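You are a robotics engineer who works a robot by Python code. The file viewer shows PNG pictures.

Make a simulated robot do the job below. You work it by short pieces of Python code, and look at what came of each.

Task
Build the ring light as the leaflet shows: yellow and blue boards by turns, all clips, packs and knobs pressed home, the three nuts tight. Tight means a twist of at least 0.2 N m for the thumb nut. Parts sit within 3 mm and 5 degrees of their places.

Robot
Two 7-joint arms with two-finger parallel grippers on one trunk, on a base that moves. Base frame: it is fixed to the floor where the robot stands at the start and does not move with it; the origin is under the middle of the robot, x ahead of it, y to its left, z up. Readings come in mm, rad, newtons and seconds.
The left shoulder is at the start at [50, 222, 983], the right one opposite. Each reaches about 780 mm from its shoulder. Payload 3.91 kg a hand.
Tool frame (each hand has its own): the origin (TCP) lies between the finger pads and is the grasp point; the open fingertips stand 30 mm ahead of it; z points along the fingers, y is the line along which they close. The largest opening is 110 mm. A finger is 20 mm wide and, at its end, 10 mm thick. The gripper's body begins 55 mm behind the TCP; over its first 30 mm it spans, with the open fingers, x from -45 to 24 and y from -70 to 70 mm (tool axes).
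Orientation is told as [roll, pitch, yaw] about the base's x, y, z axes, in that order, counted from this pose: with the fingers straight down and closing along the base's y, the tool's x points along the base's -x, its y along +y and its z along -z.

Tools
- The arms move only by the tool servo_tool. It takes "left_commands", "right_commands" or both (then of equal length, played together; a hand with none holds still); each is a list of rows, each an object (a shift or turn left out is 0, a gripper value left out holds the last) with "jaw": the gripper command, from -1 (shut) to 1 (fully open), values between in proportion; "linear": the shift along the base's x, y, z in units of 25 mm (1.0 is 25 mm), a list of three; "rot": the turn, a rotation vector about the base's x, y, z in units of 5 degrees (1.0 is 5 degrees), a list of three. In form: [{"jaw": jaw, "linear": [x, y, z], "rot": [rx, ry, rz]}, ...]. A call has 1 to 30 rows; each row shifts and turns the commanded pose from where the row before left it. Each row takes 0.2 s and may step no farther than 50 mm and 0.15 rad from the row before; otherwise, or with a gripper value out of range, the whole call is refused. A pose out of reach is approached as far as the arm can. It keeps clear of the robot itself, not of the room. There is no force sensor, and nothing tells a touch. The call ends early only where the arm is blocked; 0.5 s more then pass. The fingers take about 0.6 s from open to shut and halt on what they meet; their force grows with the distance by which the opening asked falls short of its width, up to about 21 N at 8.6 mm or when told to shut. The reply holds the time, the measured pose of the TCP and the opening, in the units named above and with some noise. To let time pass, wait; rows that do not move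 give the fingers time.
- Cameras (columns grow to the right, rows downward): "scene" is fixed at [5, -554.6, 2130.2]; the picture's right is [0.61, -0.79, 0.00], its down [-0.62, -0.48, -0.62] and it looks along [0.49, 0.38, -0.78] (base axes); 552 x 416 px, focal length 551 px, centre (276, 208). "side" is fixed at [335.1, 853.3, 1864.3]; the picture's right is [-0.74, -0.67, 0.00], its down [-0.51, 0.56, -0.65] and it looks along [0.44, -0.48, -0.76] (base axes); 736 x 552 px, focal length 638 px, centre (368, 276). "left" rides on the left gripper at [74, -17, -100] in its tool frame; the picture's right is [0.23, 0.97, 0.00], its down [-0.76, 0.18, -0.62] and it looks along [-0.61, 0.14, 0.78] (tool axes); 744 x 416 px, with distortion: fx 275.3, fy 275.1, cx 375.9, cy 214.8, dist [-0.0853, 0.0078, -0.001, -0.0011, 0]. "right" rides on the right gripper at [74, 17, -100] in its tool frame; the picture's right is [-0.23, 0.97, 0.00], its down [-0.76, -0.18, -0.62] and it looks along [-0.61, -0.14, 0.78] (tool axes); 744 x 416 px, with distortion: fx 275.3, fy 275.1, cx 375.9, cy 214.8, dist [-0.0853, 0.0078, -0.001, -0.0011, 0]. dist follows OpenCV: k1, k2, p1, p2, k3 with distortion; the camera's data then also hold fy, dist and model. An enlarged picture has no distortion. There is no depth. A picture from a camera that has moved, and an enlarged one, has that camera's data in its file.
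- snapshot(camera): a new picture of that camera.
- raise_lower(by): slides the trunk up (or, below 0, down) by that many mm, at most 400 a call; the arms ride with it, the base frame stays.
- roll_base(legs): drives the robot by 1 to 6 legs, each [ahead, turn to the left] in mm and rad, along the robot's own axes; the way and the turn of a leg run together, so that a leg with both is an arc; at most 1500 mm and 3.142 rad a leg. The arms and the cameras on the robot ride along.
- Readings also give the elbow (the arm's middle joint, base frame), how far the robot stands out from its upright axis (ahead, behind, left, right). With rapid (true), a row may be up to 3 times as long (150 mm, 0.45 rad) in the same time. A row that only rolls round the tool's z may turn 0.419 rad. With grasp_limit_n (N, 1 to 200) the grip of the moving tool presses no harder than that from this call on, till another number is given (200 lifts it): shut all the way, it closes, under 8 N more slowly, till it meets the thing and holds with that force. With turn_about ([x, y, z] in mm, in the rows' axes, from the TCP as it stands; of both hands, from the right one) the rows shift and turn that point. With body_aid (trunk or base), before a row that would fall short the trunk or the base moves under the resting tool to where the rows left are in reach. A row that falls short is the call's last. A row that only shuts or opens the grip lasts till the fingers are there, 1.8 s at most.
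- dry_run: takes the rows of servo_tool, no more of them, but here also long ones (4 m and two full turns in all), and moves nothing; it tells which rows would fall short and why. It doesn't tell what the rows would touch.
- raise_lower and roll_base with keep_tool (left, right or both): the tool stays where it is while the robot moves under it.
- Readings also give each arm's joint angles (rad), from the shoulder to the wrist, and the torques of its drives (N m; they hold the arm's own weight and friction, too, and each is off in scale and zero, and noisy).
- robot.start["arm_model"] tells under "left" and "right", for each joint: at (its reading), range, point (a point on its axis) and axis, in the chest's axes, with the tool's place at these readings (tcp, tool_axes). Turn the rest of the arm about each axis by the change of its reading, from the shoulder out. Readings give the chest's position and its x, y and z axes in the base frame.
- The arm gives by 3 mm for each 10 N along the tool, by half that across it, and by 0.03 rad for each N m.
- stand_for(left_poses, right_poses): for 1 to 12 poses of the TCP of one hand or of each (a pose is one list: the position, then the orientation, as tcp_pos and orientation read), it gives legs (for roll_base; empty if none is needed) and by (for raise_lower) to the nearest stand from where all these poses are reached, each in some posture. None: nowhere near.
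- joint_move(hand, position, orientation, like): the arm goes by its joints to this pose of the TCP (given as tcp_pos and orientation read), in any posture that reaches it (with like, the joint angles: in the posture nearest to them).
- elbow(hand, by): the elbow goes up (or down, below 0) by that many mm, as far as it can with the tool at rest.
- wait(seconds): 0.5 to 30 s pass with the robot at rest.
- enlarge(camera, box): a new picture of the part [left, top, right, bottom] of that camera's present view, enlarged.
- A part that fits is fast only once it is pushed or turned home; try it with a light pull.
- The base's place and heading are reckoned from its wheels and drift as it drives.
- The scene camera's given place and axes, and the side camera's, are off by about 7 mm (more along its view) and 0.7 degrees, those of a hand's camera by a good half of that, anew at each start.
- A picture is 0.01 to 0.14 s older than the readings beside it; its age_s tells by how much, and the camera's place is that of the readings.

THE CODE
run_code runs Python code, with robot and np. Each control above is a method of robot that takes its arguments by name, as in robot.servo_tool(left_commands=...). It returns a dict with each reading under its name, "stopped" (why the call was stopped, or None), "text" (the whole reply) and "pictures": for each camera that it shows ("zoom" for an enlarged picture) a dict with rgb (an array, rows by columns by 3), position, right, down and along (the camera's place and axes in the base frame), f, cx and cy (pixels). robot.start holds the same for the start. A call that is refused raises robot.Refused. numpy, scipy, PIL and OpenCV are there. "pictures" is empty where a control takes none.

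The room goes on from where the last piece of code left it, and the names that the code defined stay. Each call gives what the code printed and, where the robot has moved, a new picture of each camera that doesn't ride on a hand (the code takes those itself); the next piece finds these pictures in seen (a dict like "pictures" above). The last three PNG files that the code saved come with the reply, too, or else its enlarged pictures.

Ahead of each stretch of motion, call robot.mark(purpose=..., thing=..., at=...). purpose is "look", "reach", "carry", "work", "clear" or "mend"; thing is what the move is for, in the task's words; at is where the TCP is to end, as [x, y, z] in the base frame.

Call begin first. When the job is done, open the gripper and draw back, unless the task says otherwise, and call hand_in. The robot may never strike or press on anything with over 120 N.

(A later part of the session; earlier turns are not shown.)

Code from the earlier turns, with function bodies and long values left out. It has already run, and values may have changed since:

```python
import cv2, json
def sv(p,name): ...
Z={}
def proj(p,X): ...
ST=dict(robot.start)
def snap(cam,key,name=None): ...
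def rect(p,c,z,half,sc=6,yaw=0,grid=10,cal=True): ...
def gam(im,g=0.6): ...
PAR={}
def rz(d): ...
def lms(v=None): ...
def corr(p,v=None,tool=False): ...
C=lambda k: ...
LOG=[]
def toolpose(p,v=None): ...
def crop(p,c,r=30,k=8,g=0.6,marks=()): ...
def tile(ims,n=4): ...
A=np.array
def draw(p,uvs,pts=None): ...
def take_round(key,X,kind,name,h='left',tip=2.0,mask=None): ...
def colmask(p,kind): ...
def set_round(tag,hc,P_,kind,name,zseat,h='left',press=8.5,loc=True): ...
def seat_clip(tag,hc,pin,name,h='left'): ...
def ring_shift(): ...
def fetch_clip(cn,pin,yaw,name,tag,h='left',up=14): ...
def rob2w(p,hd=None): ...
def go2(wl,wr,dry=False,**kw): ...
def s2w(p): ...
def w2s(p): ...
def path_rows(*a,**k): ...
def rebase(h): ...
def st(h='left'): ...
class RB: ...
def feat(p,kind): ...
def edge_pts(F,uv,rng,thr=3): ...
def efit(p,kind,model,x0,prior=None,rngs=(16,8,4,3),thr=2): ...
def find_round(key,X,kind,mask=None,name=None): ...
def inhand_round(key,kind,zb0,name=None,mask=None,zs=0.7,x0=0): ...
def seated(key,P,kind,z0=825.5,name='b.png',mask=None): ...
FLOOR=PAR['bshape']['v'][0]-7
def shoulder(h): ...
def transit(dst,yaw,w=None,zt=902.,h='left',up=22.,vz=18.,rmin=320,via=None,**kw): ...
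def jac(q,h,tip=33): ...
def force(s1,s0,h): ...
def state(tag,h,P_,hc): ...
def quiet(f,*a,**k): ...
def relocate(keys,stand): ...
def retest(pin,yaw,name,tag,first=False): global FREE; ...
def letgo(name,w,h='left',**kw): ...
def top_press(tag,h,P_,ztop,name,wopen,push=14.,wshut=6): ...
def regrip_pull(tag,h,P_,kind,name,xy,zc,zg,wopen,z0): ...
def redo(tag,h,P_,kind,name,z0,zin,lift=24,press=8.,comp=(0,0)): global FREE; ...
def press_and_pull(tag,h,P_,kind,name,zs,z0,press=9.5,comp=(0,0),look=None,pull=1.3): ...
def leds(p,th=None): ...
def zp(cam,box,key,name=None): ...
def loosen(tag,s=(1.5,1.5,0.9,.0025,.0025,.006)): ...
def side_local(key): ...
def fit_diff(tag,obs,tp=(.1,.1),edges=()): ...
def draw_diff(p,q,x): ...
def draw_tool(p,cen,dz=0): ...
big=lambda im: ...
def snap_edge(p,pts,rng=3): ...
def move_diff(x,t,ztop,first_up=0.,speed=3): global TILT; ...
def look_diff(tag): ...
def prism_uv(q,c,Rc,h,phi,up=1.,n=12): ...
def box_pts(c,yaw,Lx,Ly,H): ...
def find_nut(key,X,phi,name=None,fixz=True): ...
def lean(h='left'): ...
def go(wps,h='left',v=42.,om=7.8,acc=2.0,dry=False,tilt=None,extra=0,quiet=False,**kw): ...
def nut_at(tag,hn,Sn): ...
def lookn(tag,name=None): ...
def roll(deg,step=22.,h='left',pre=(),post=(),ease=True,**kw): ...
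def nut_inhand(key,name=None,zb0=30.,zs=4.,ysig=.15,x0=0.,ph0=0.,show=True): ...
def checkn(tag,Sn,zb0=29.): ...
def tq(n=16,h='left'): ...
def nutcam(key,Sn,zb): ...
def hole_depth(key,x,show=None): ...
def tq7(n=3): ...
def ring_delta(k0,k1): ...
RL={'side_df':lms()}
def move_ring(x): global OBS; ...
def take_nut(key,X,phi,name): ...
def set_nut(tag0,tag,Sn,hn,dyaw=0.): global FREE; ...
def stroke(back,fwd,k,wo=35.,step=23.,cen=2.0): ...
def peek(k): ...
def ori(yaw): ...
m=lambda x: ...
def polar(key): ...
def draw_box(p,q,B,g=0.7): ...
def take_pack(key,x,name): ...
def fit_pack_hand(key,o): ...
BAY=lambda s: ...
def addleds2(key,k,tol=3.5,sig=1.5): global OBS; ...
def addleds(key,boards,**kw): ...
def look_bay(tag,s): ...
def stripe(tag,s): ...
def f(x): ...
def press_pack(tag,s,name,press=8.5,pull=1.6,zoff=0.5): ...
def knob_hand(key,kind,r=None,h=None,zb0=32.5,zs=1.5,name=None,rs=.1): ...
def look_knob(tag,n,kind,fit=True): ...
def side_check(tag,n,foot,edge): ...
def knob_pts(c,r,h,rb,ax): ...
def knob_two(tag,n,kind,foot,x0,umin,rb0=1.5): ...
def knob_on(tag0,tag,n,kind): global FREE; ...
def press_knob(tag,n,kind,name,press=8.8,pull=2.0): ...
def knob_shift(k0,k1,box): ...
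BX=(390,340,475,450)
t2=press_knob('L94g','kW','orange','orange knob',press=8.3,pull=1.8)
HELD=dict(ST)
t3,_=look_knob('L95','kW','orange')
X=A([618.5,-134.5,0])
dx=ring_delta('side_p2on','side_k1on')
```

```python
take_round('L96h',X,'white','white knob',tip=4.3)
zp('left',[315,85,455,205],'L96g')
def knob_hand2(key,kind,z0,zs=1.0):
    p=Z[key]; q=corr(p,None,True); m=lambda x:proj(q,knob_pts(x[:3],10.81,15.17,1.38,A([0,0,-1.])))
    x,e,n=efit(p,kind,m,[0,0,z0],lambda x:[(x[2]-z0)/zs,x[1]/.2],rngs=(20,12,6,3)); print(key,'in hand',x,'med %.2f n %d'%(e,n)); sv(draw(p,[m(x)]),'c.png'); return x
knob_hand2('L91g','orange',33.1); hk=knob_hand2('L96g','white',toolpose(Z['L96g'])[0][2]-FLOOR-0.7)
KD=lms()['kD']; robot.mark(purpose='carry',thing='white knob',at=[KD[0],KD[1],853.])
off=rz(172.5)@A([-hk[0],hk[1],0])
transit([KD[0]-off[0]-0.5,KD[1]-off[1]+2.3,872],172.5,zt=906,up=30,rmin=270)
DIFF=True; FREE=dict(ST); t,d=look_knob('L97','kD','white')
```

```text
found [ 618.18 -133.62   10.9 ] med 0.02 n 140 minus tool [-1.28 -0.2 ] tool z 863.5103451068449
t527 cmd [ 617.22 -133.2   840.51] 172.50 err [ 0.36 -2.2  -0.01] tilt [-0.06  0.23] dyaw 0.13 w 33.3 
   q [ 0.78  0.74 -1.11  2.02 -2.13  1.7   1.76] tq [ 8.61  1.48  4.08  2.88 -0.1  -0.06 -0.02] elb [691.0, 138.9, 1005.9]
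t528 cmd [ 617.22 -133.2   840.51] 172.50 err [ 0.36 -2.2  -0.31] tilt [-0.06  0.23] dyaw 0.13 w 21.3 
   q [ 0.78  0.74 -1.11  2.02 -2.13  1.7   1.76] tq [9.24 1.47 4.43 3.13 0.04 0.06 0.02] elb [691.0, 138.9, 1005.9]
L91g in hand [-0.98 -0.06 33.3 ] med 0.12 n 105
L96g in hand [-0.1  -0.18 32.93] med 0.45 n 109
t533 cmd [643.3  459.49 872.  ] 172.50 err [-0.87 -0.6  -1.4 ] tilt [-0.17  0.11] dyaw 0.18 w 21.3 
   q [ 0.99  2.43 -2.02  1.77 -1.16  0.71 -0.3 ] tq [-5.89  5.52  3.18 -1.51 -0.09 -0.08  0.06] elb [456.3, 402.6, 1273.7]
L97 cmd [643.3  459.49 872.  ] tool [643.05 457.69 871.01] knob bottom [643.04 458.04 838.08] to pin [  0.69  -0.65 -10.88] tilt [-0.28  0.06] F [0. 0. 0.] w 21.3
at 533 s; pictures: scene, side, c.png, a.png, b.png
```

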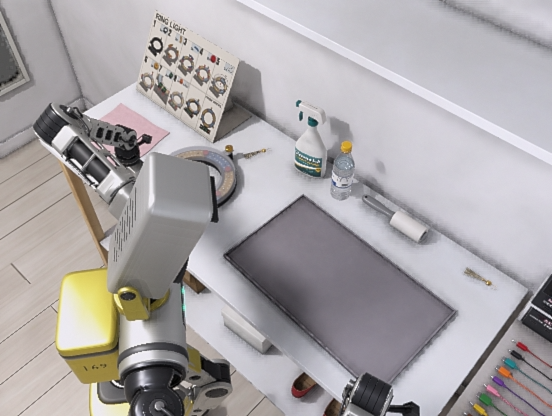

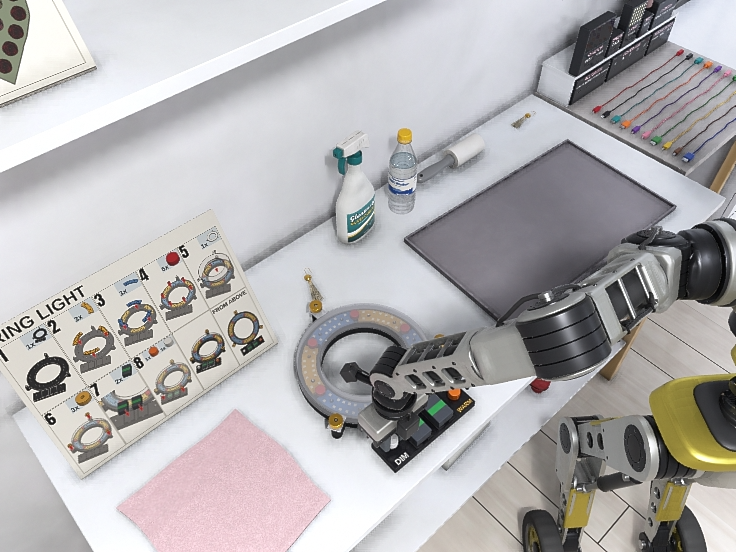

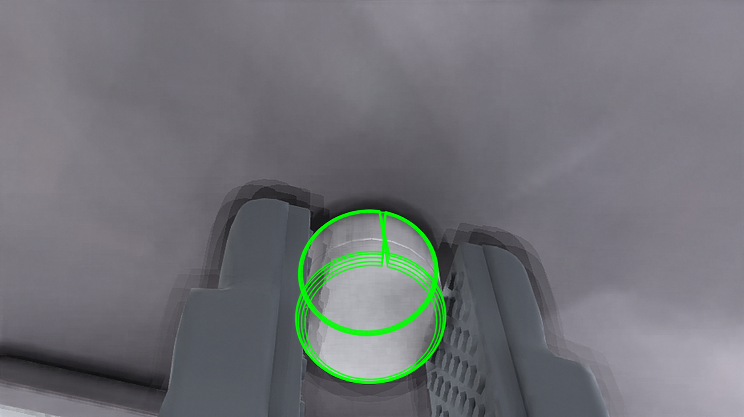

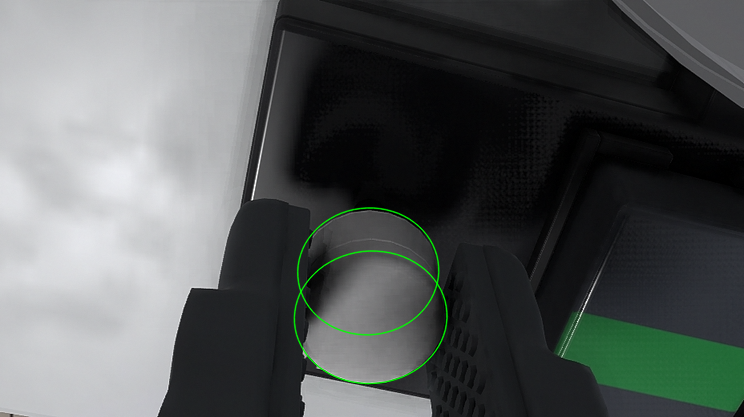

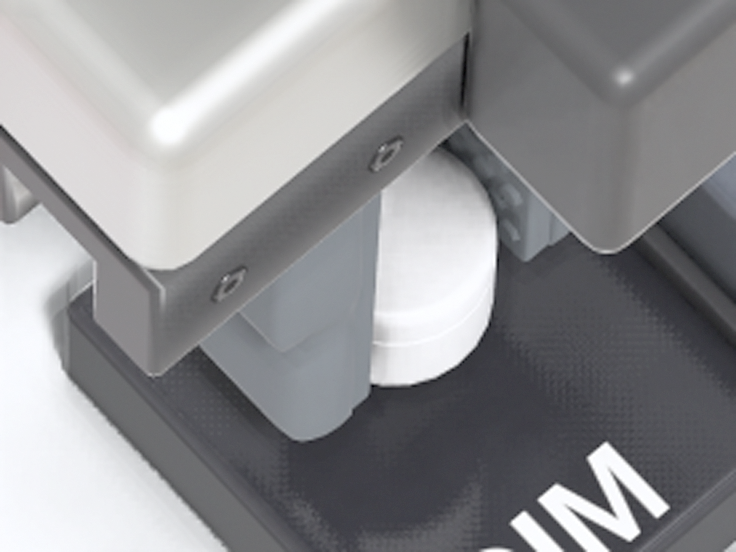

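```python
p=Z['side_k1on']; q=C('side_k1on'); g=cv2.GaussianBlur(p['rgb'].mean(2).astype(np.float32),(0,0),1); u=proj(q,KD)[0]; l,t_=int(u[0])-8,int(u[1])-8; w=g[t_:t_+17,l:l+17]; m_=w>w.max()*0.75; yy,xx=np.nonzero(m_); tip=A([xx.mean()+l+.5,yy.mean()+t_+.5]); print(u,tip)
sv(crop(p,tip,20,12,0.7,marks=[tip]),'b.png')
q2=C('sideL97'); foot=proj(q2,A([KD[0],KD[1],819.]))[0]+(tip-u)*q2['f']/q['f']
xk=knob_two('L97','kD','white',foot,[0.1,0,32.6],lambda e:(e[:,0]>385)&(e[:,1]>150))
```

```text
[383.1  448.14] [385.86 450.41]
[-0.45 -0.19 33.4  10.95 15.04  1.4   0.03 -0.47] 97 61 0.22511043683909976 0.29475797983515123 to pin [  1.04  -0.7  -10.41]
at 533 s; pictures: b.png, a.png
```

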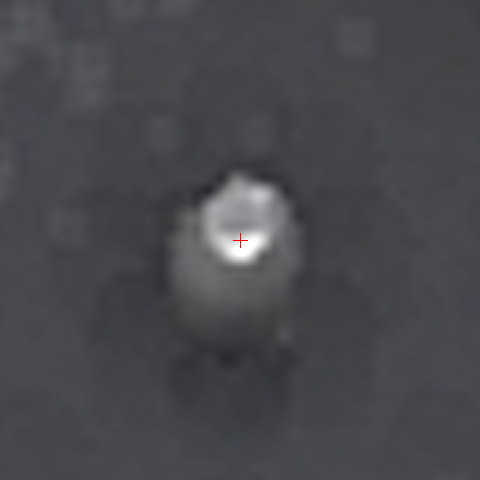

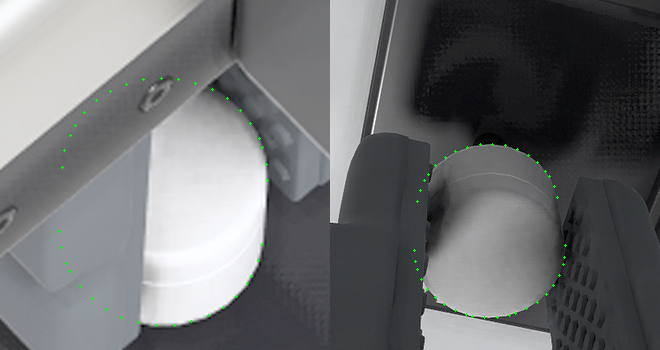

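```python
foot=proj(q2,A([KD[0],KD[1],819.]))[0]+(tip+[0.3,-2.2]-u)*q2['f']/q['f']
xk=knob_two('L97','kD','white',foot,[0.1,0,32.6],lambda e:(e[:,0]>385)&(e[:,1]>150))
# the pin's foot as the hand camera sees it
sv(gam(rect(Z['L97a'],KD,819.,14,sc=20,yaw=PAR['ring']['v'][2],grid=0),0.35),'b.png')
# same method on the orange case, for comparison
p0=Z['side_p2on']; q0=C('side_p2on'); u0=proj(q0,RL['side_p2on']['kW'])[0]; sv(tile([crop(p0,u0,15,12,0.7,marks=[u0]),crop(p,u,15,12,0.7,marks=[u])],2),'c.png'); print((A([370,358])-proj(C('sideL92'),A([*RL['side_p2on']['kW'][:2],819.]))[0])*q0['f']/C('sideL92')['f'])
```

```text
[-0.9  -0.07 34.25 11.03 15.15  1.47  0.05  0.48] 97 61 0.2070696719217267 0.35410660924258935 to pin [ 1.49 -0.65 -9.55]
[1.54 1.05]
at 533 s; pictures: a.png, b.png, c.png
```

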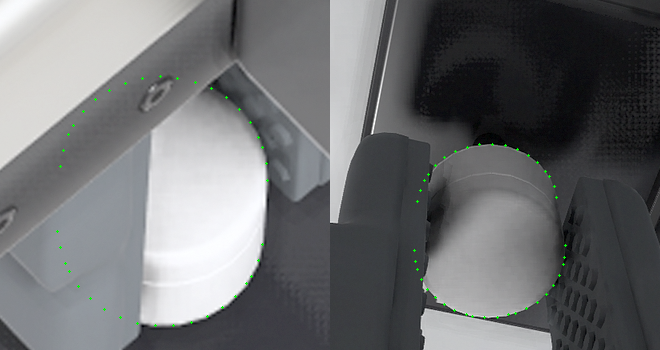

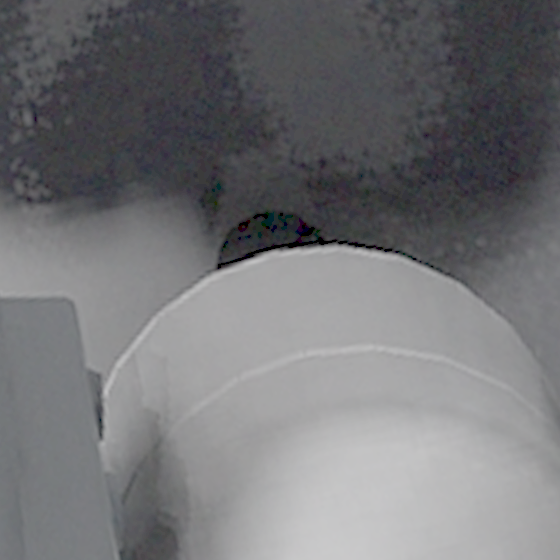

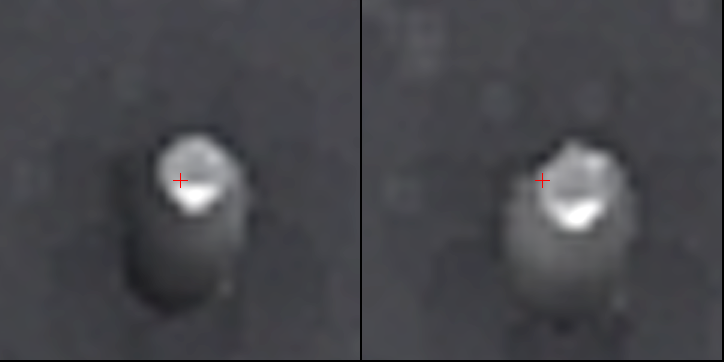

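```python
hk=A([-0.45,0.0,33.4]); t,d=knob_on('L97','L98','kD','white')
```

```text
L98 cmd [644.36 458.98 863.9 ] tool [644.11 457.42 864.08] knob bottom [643.69 457.57 830.68] to pin [ 0.04 -0.18 -3.47] tilt [-0.16  0.02] F [ 0.16  0.08 -0.95] w 21.3
L98s cmd [644.36 458.98 852.92] tool [644.71 456.76 853.3 ] knob bottom [644.31 456.98 819.9 ] to pin [-0.59  0.41  7.3 ] tilt [-0.28  0.05] F [-0.36 -1.52  0.63] w 21.3
at 535 s; pictures: scene, side, a.png, b.png
```

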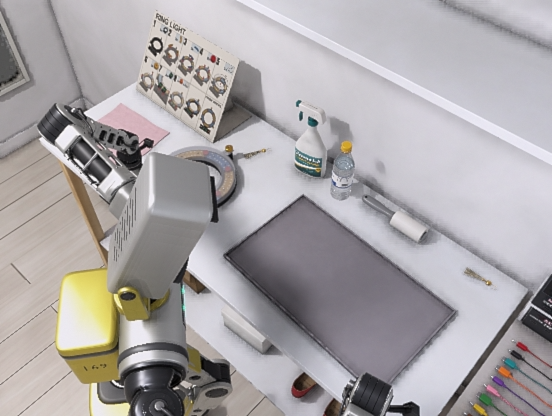

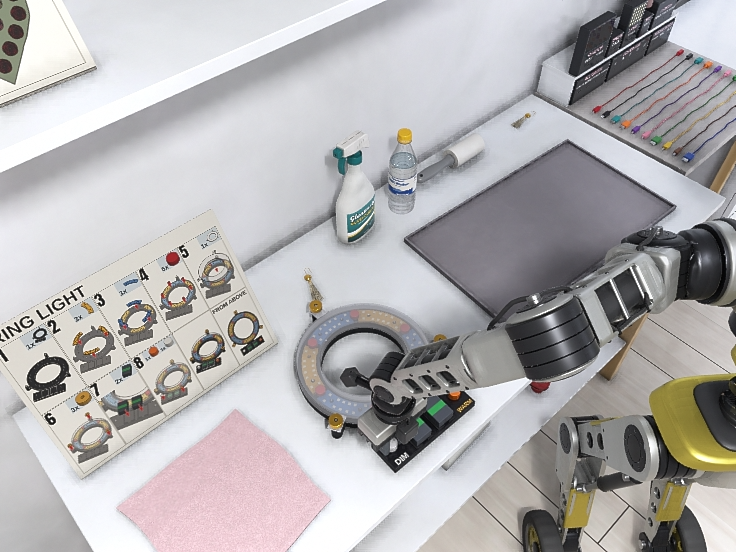

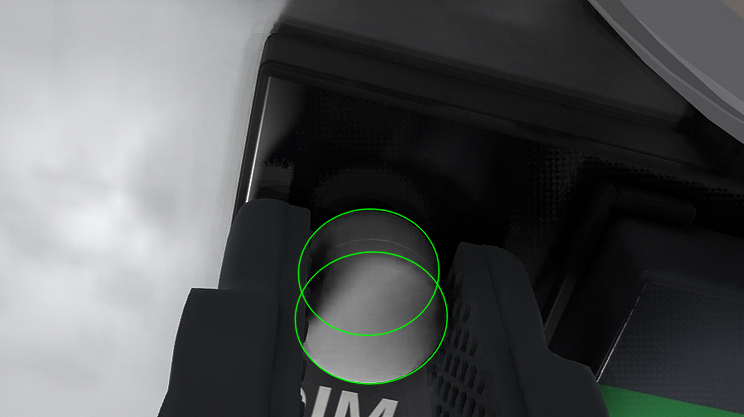

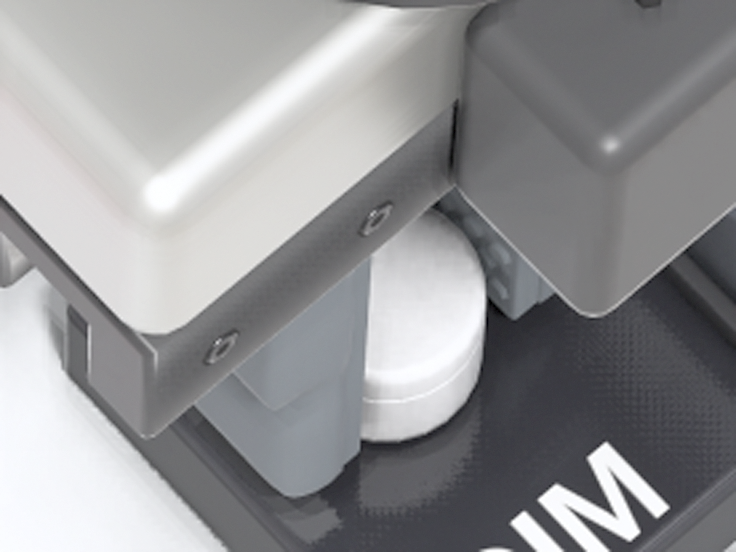

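```python
def knob_shift(k0,k1,box):
    l,t_,r,b=box; f=lambda k:cv2.resize(Z[k]['rgb'][...,0].astype(np.float32),None,fx=4,fy=4,interpolation=cv2.INTER_CUBIC)
    m=cv2.matchTemplate(f(k1)[(t_-20)*4:(b+20)*4,(l-20)*4:(r+20)*4],f(k0)[t_*4:b*4,l*4:r*4],cv2.TM_CCOEFF_NORMED); _,mx,_,loc=cv2.minMaxLoc(m); print(k0,k1,'shift px',A(loc)/4-20,round(mx,2))
t2=press_knob('L98s','kD','white','white knob',press=8.6,pull=1.6); knob_shift('sideL98sp','sideL98su',(390,340,495,460)); knob_shift('sideL98sp','sideL98su',(500,430,680,530)); print(s2w(LOG[-2][3]['left_tcp_pos']),s2w(ST['left_tcp_pos']))
```

```text
L98sp cmd [644.36 458.98 843.52] tool [644.66 457.22 850.2 ] knob bottom [644.31 457.54 816.8 ] to pin [-0.59 -0.15 10.4 ] tilt [-0.47  0.11] F [  0.96  -0.11 -16.3 ] w 21.3
seated bottom z [818.4] med 0.58
L98su cmd [644.36 458.98 851.8 ] tool [644.65 457.31 850.14] knob bottom [644.27 457.51 816.74] to pin [-0.55 -0.12 10.47] tilt [-0.26  0.09] F [-0.62 -0.2   6.03] w 21.2
seated bottom z [818.41] med 0.51
tool rose by -0.06, knob by 0.01
sideL98sp sideL98su shift px [0. 0.] 1.0
sideL98sp sideL98su shift px [0. 0.] 1.0
[645.12 458.19 849.6 ] [645.12 458.29 849.6 ]
at 538 s; pictures: scene, side, a.png, b.png
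```

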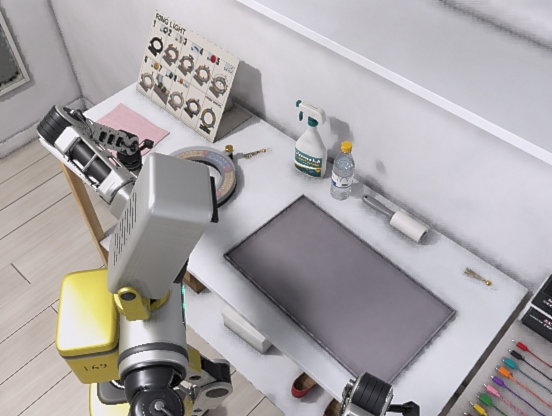

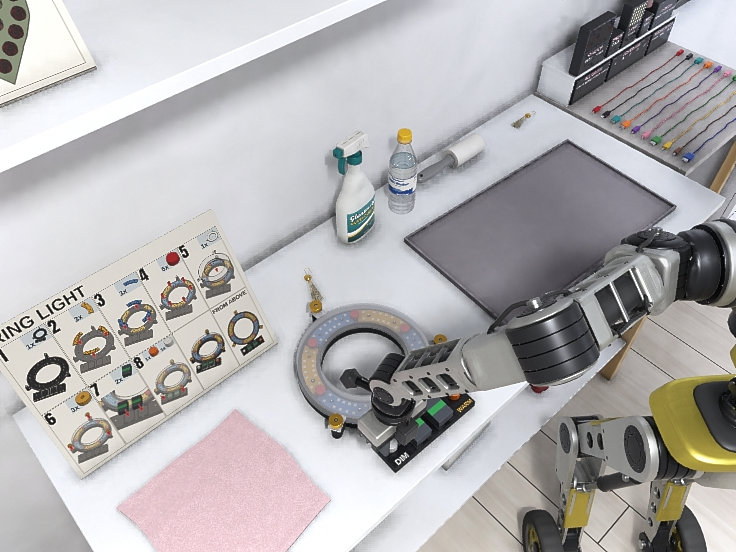

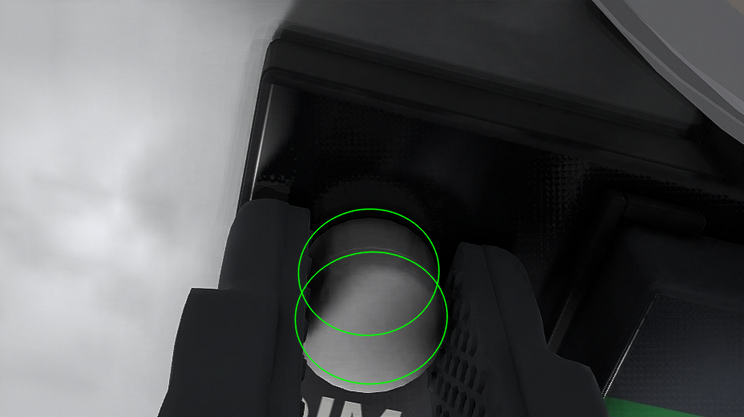

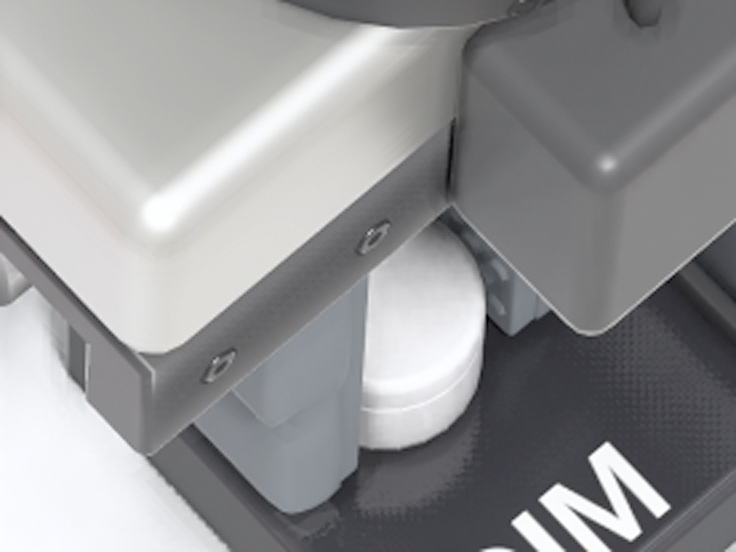

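```python
HELD=dict(ST); letgo('white knob',28); t3,_=look_knob('L99','kD','white'); print('spring',t3[2]-t2[2],s2w(ST['left_tcp_pos']),'pull',force(HELD,ST,'left')); knob_shift('sideL98su','sideL99',(390,340,495,460))
```

```text
L99 cmd [644.36 458.98 851.8 ] tool [643.83 456.71 852.45] knob bottom [643.48 456.94 819.05] to pin [0.25 0.45 8.15] tilt [-0.32  0.13] F [-0.63 -1.15  2.8 ] w 28.1
spring 2.3130197696156074 [643.52 457.79 852.9 ] pull [0.01 0.95 3.22]
sideL98su sideL99 shift px [0.25 0.  ] 1.0
at 539 s; pictures: scene, side, a.png, b.png
```

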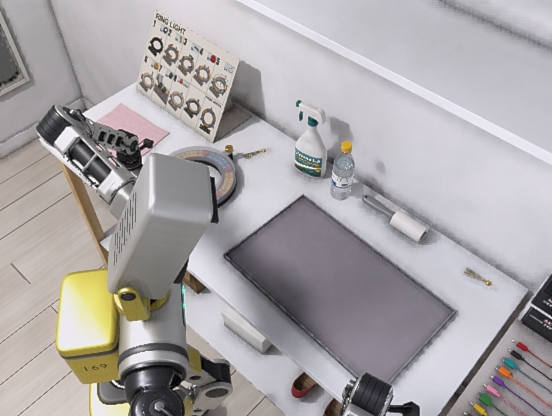

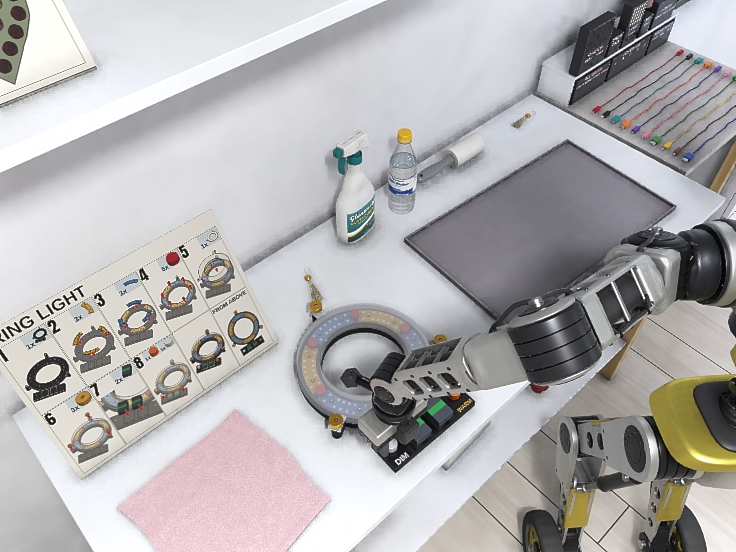

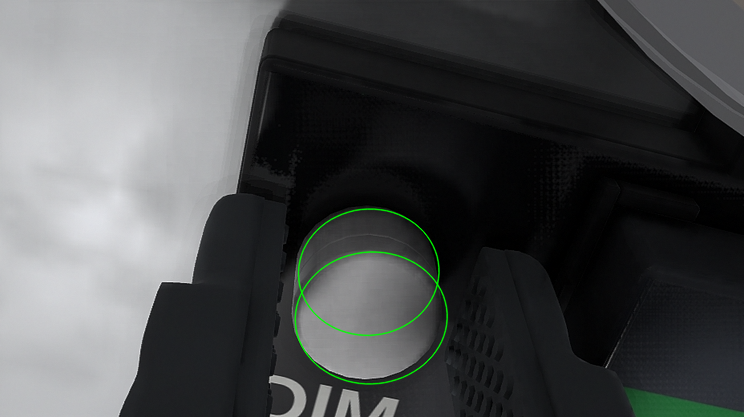

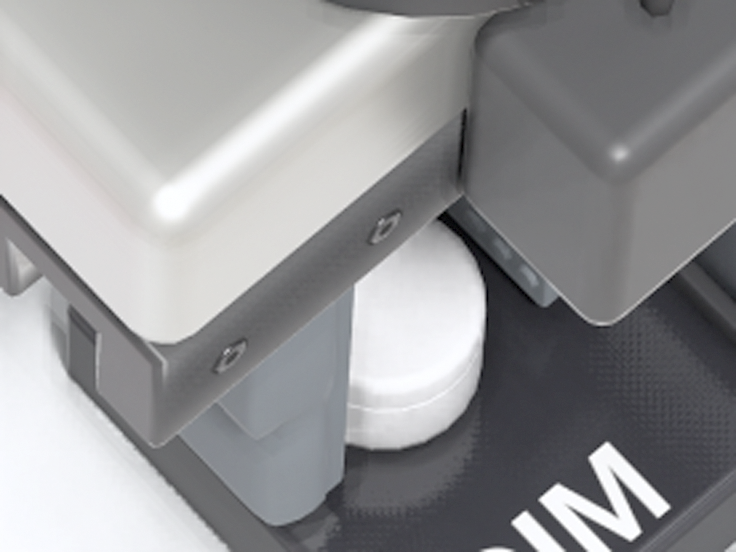

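```python
robot.mark(purpose='clear',thing='ring light',at=[720.,-20.,950.])
transit([720,-20,950],172.5,w=100,zt=950,up=30,rmin=290)
DIFF=False
zp('side',[275,290,495,480],'side_end'); sv(big(Z['side_end']['rgb']),'a.png'); dx=ring_delta('side_k1on','side_end')
zp('side',[190,290,290,365],'lf_above'); zp('side',[140,325,230,410],'lf_8'); sv(np.hstack([Z['lf_8']['rgb'],Z['lf_above']['rgb']]),'b.png')
s0=robot.start['pictures']; 
sv(np.hstack([cv2.addWeighted(s0['side']['rgb'],.5,snap('side','_e')['rgb'],.5,0),cv2.resize(cv2.addWeighted(s0['scene']['rgb'],.5,snap('scene','_e2')['rgb'],.5,0),(732,552))]),'c.png')
```

```text
t543 cmd [720. -20. 950.] 172.50 err [ 0.25 -1.42 -1.4 ] tilt [-0.11  0.  ] dyaw 0.30 w 100.2 
   q [ 0.59  1.15 -0.52  2.12 -1.82  1.84  1.4 ] tq [ 7.3   5.87  5.29  1.43  0.03 -0.04  0.05] elb [689.5, 255.5, 1068.1]
ring moved [-0.01 -0.    0.  ] 19 res 0.10523713892769138
at 543 s; pictures: scene, side, a.png, b.png, c.png
```

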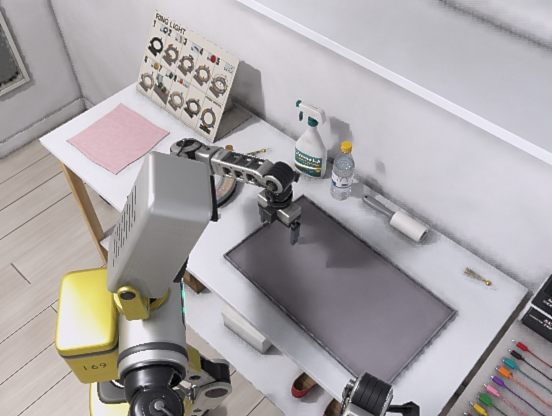

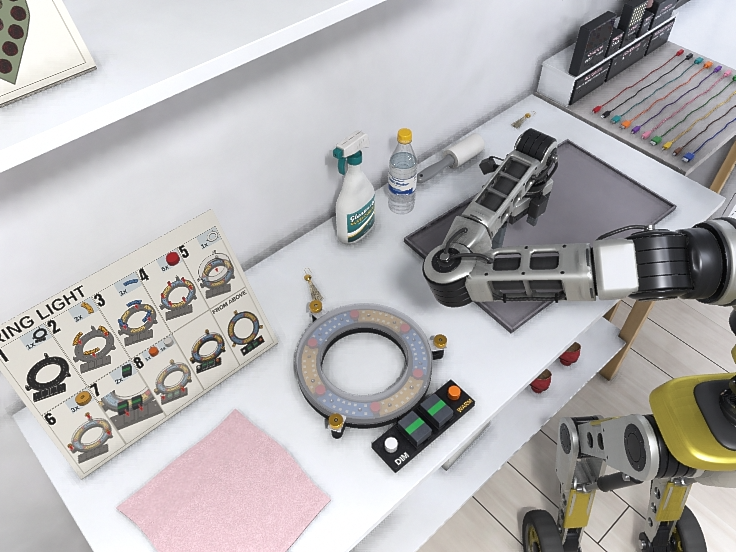

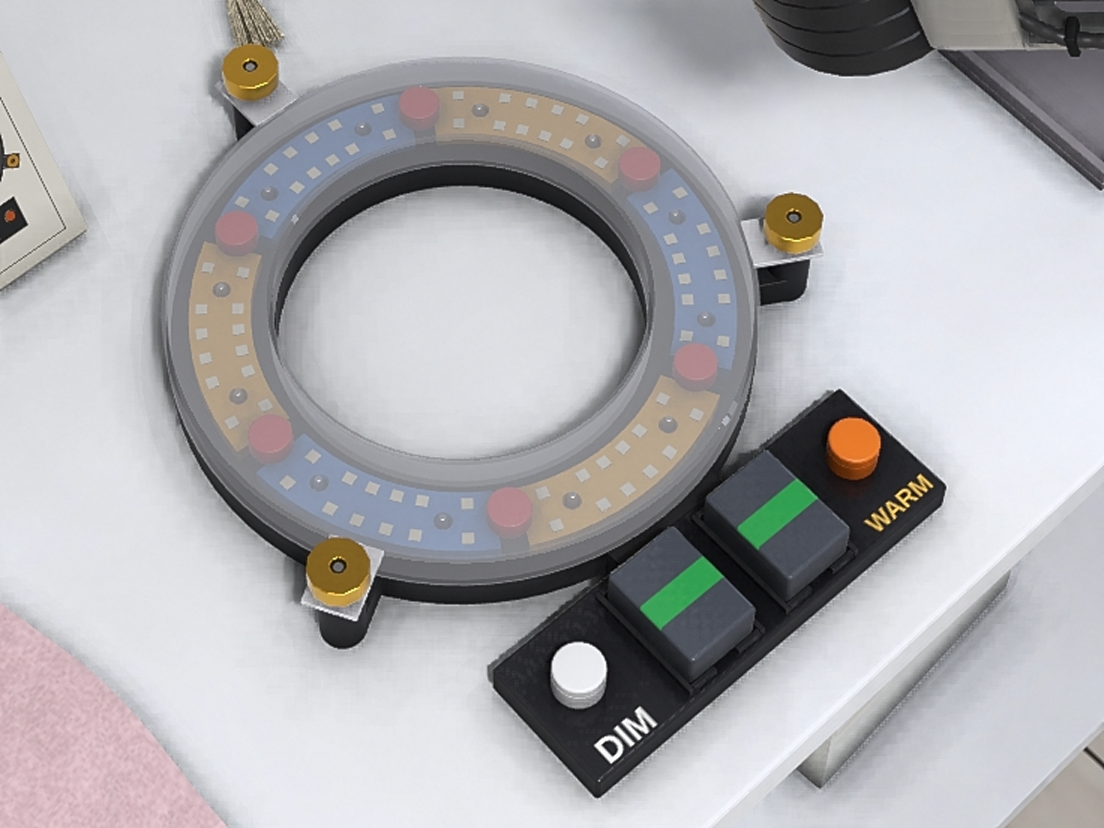

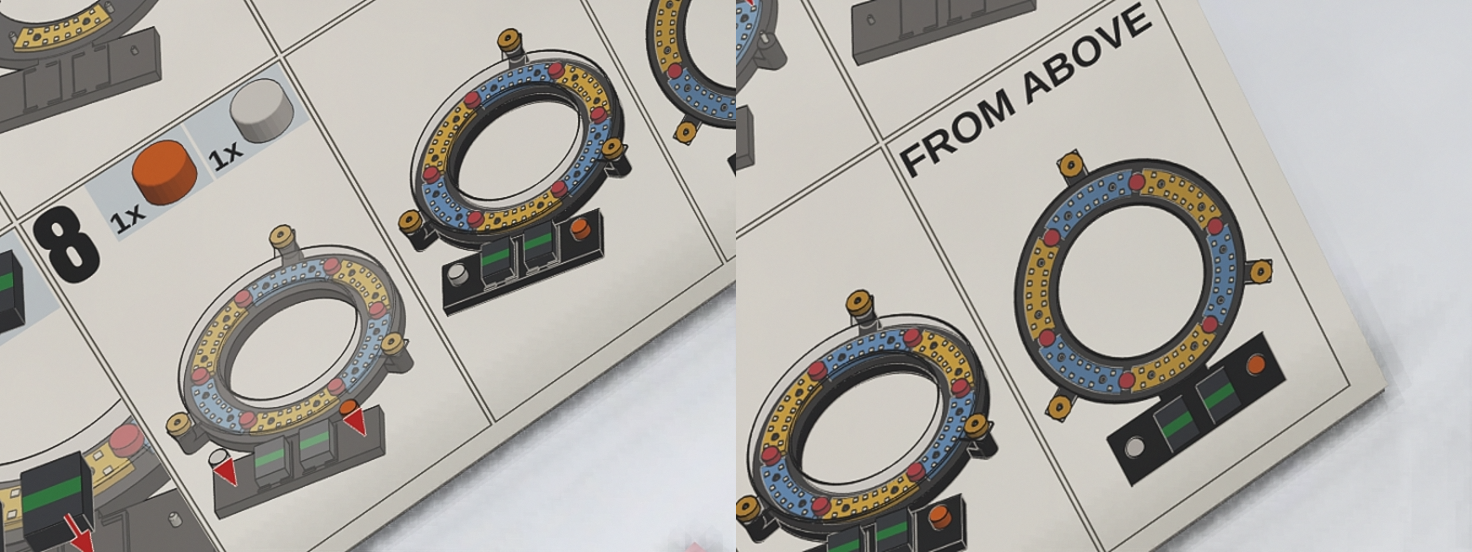

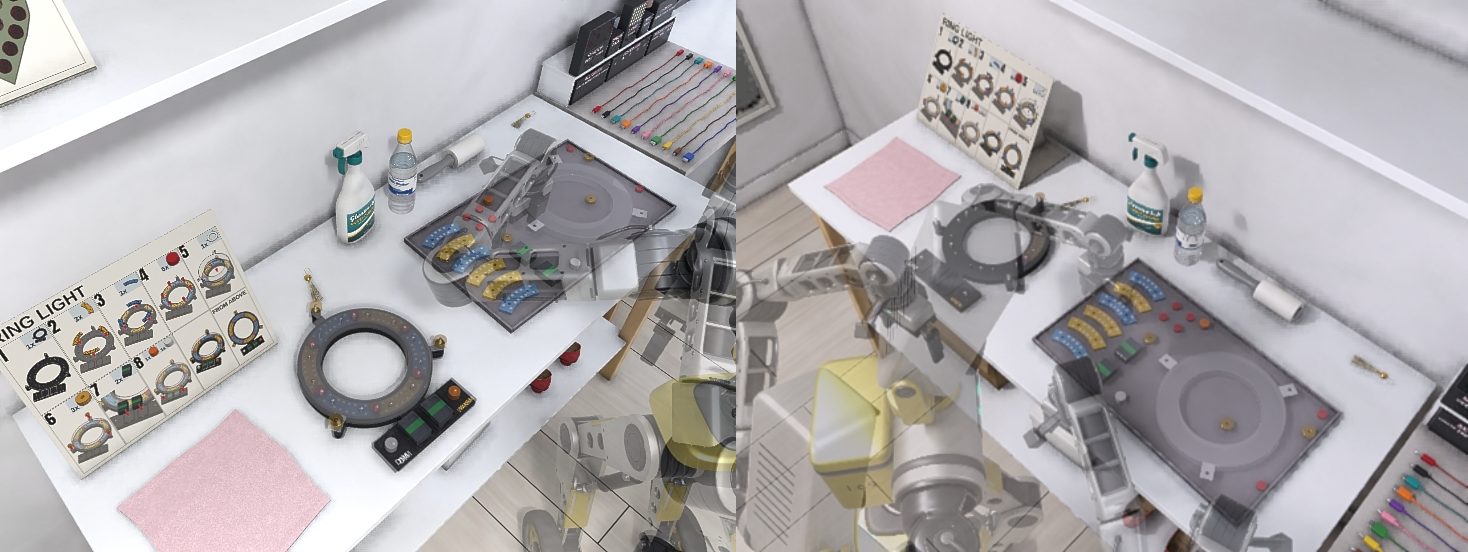

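```python
s=snap('right','_r'); q=corr(s); L=lms(); ims=[]
for n,z in(('S0',843),('S1',843),('S2',843),('kW',826),('kD',826)):
    u=proj(q,A([L[n][0],L[n][1],z]))[0]; print(n,u)
    if 0<u[0]<744 and 0<u[1]<416:
        l=max(0,u[0]-16); zp('right',[l,u[1]-11,l+32,u[1]+11],'fin'+n); ims.append(cv2.resize(gam(Z['fin'+n]['rgb'],0.6)[::-1,::-1],(496,278)))
while len(ims)%2: ims.append(np.zeros_like(ims[0]))
sv(tile(ims,2),'a.png')
u=proj(q,A([*BAY(0)[:2],826.]))[0]; zp('right',[u[0]-30,u[1]-24,u[0]+30,u[1]+24],'finP'); sv(gam(Z['finP']['rgb'],0.5)[::-1,::-1].copy(),'b.png')
```

```text
S0 [-71.43 282.3 ]
S1 [ 42.65 343.43]
S2 [ 43.71 306.6 ]
kW [ 89.66 325.68]
kD [ 83.54 345.49]
at 543 s; pictures: a.png, b.png
```

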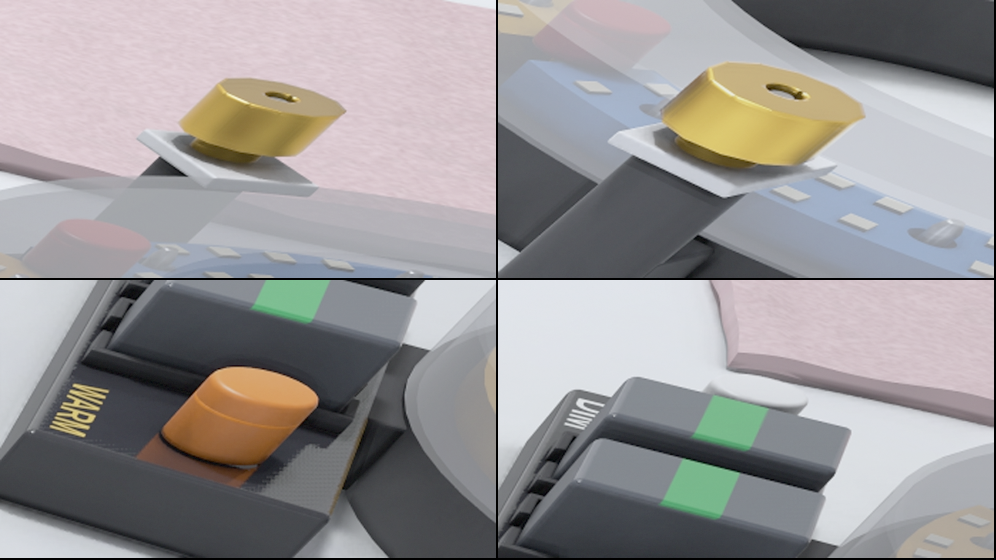

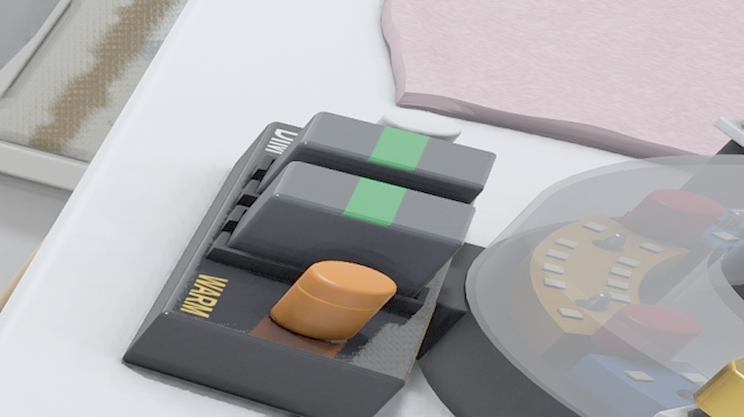

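Request:
hand_in()

```text
Handed in.
```

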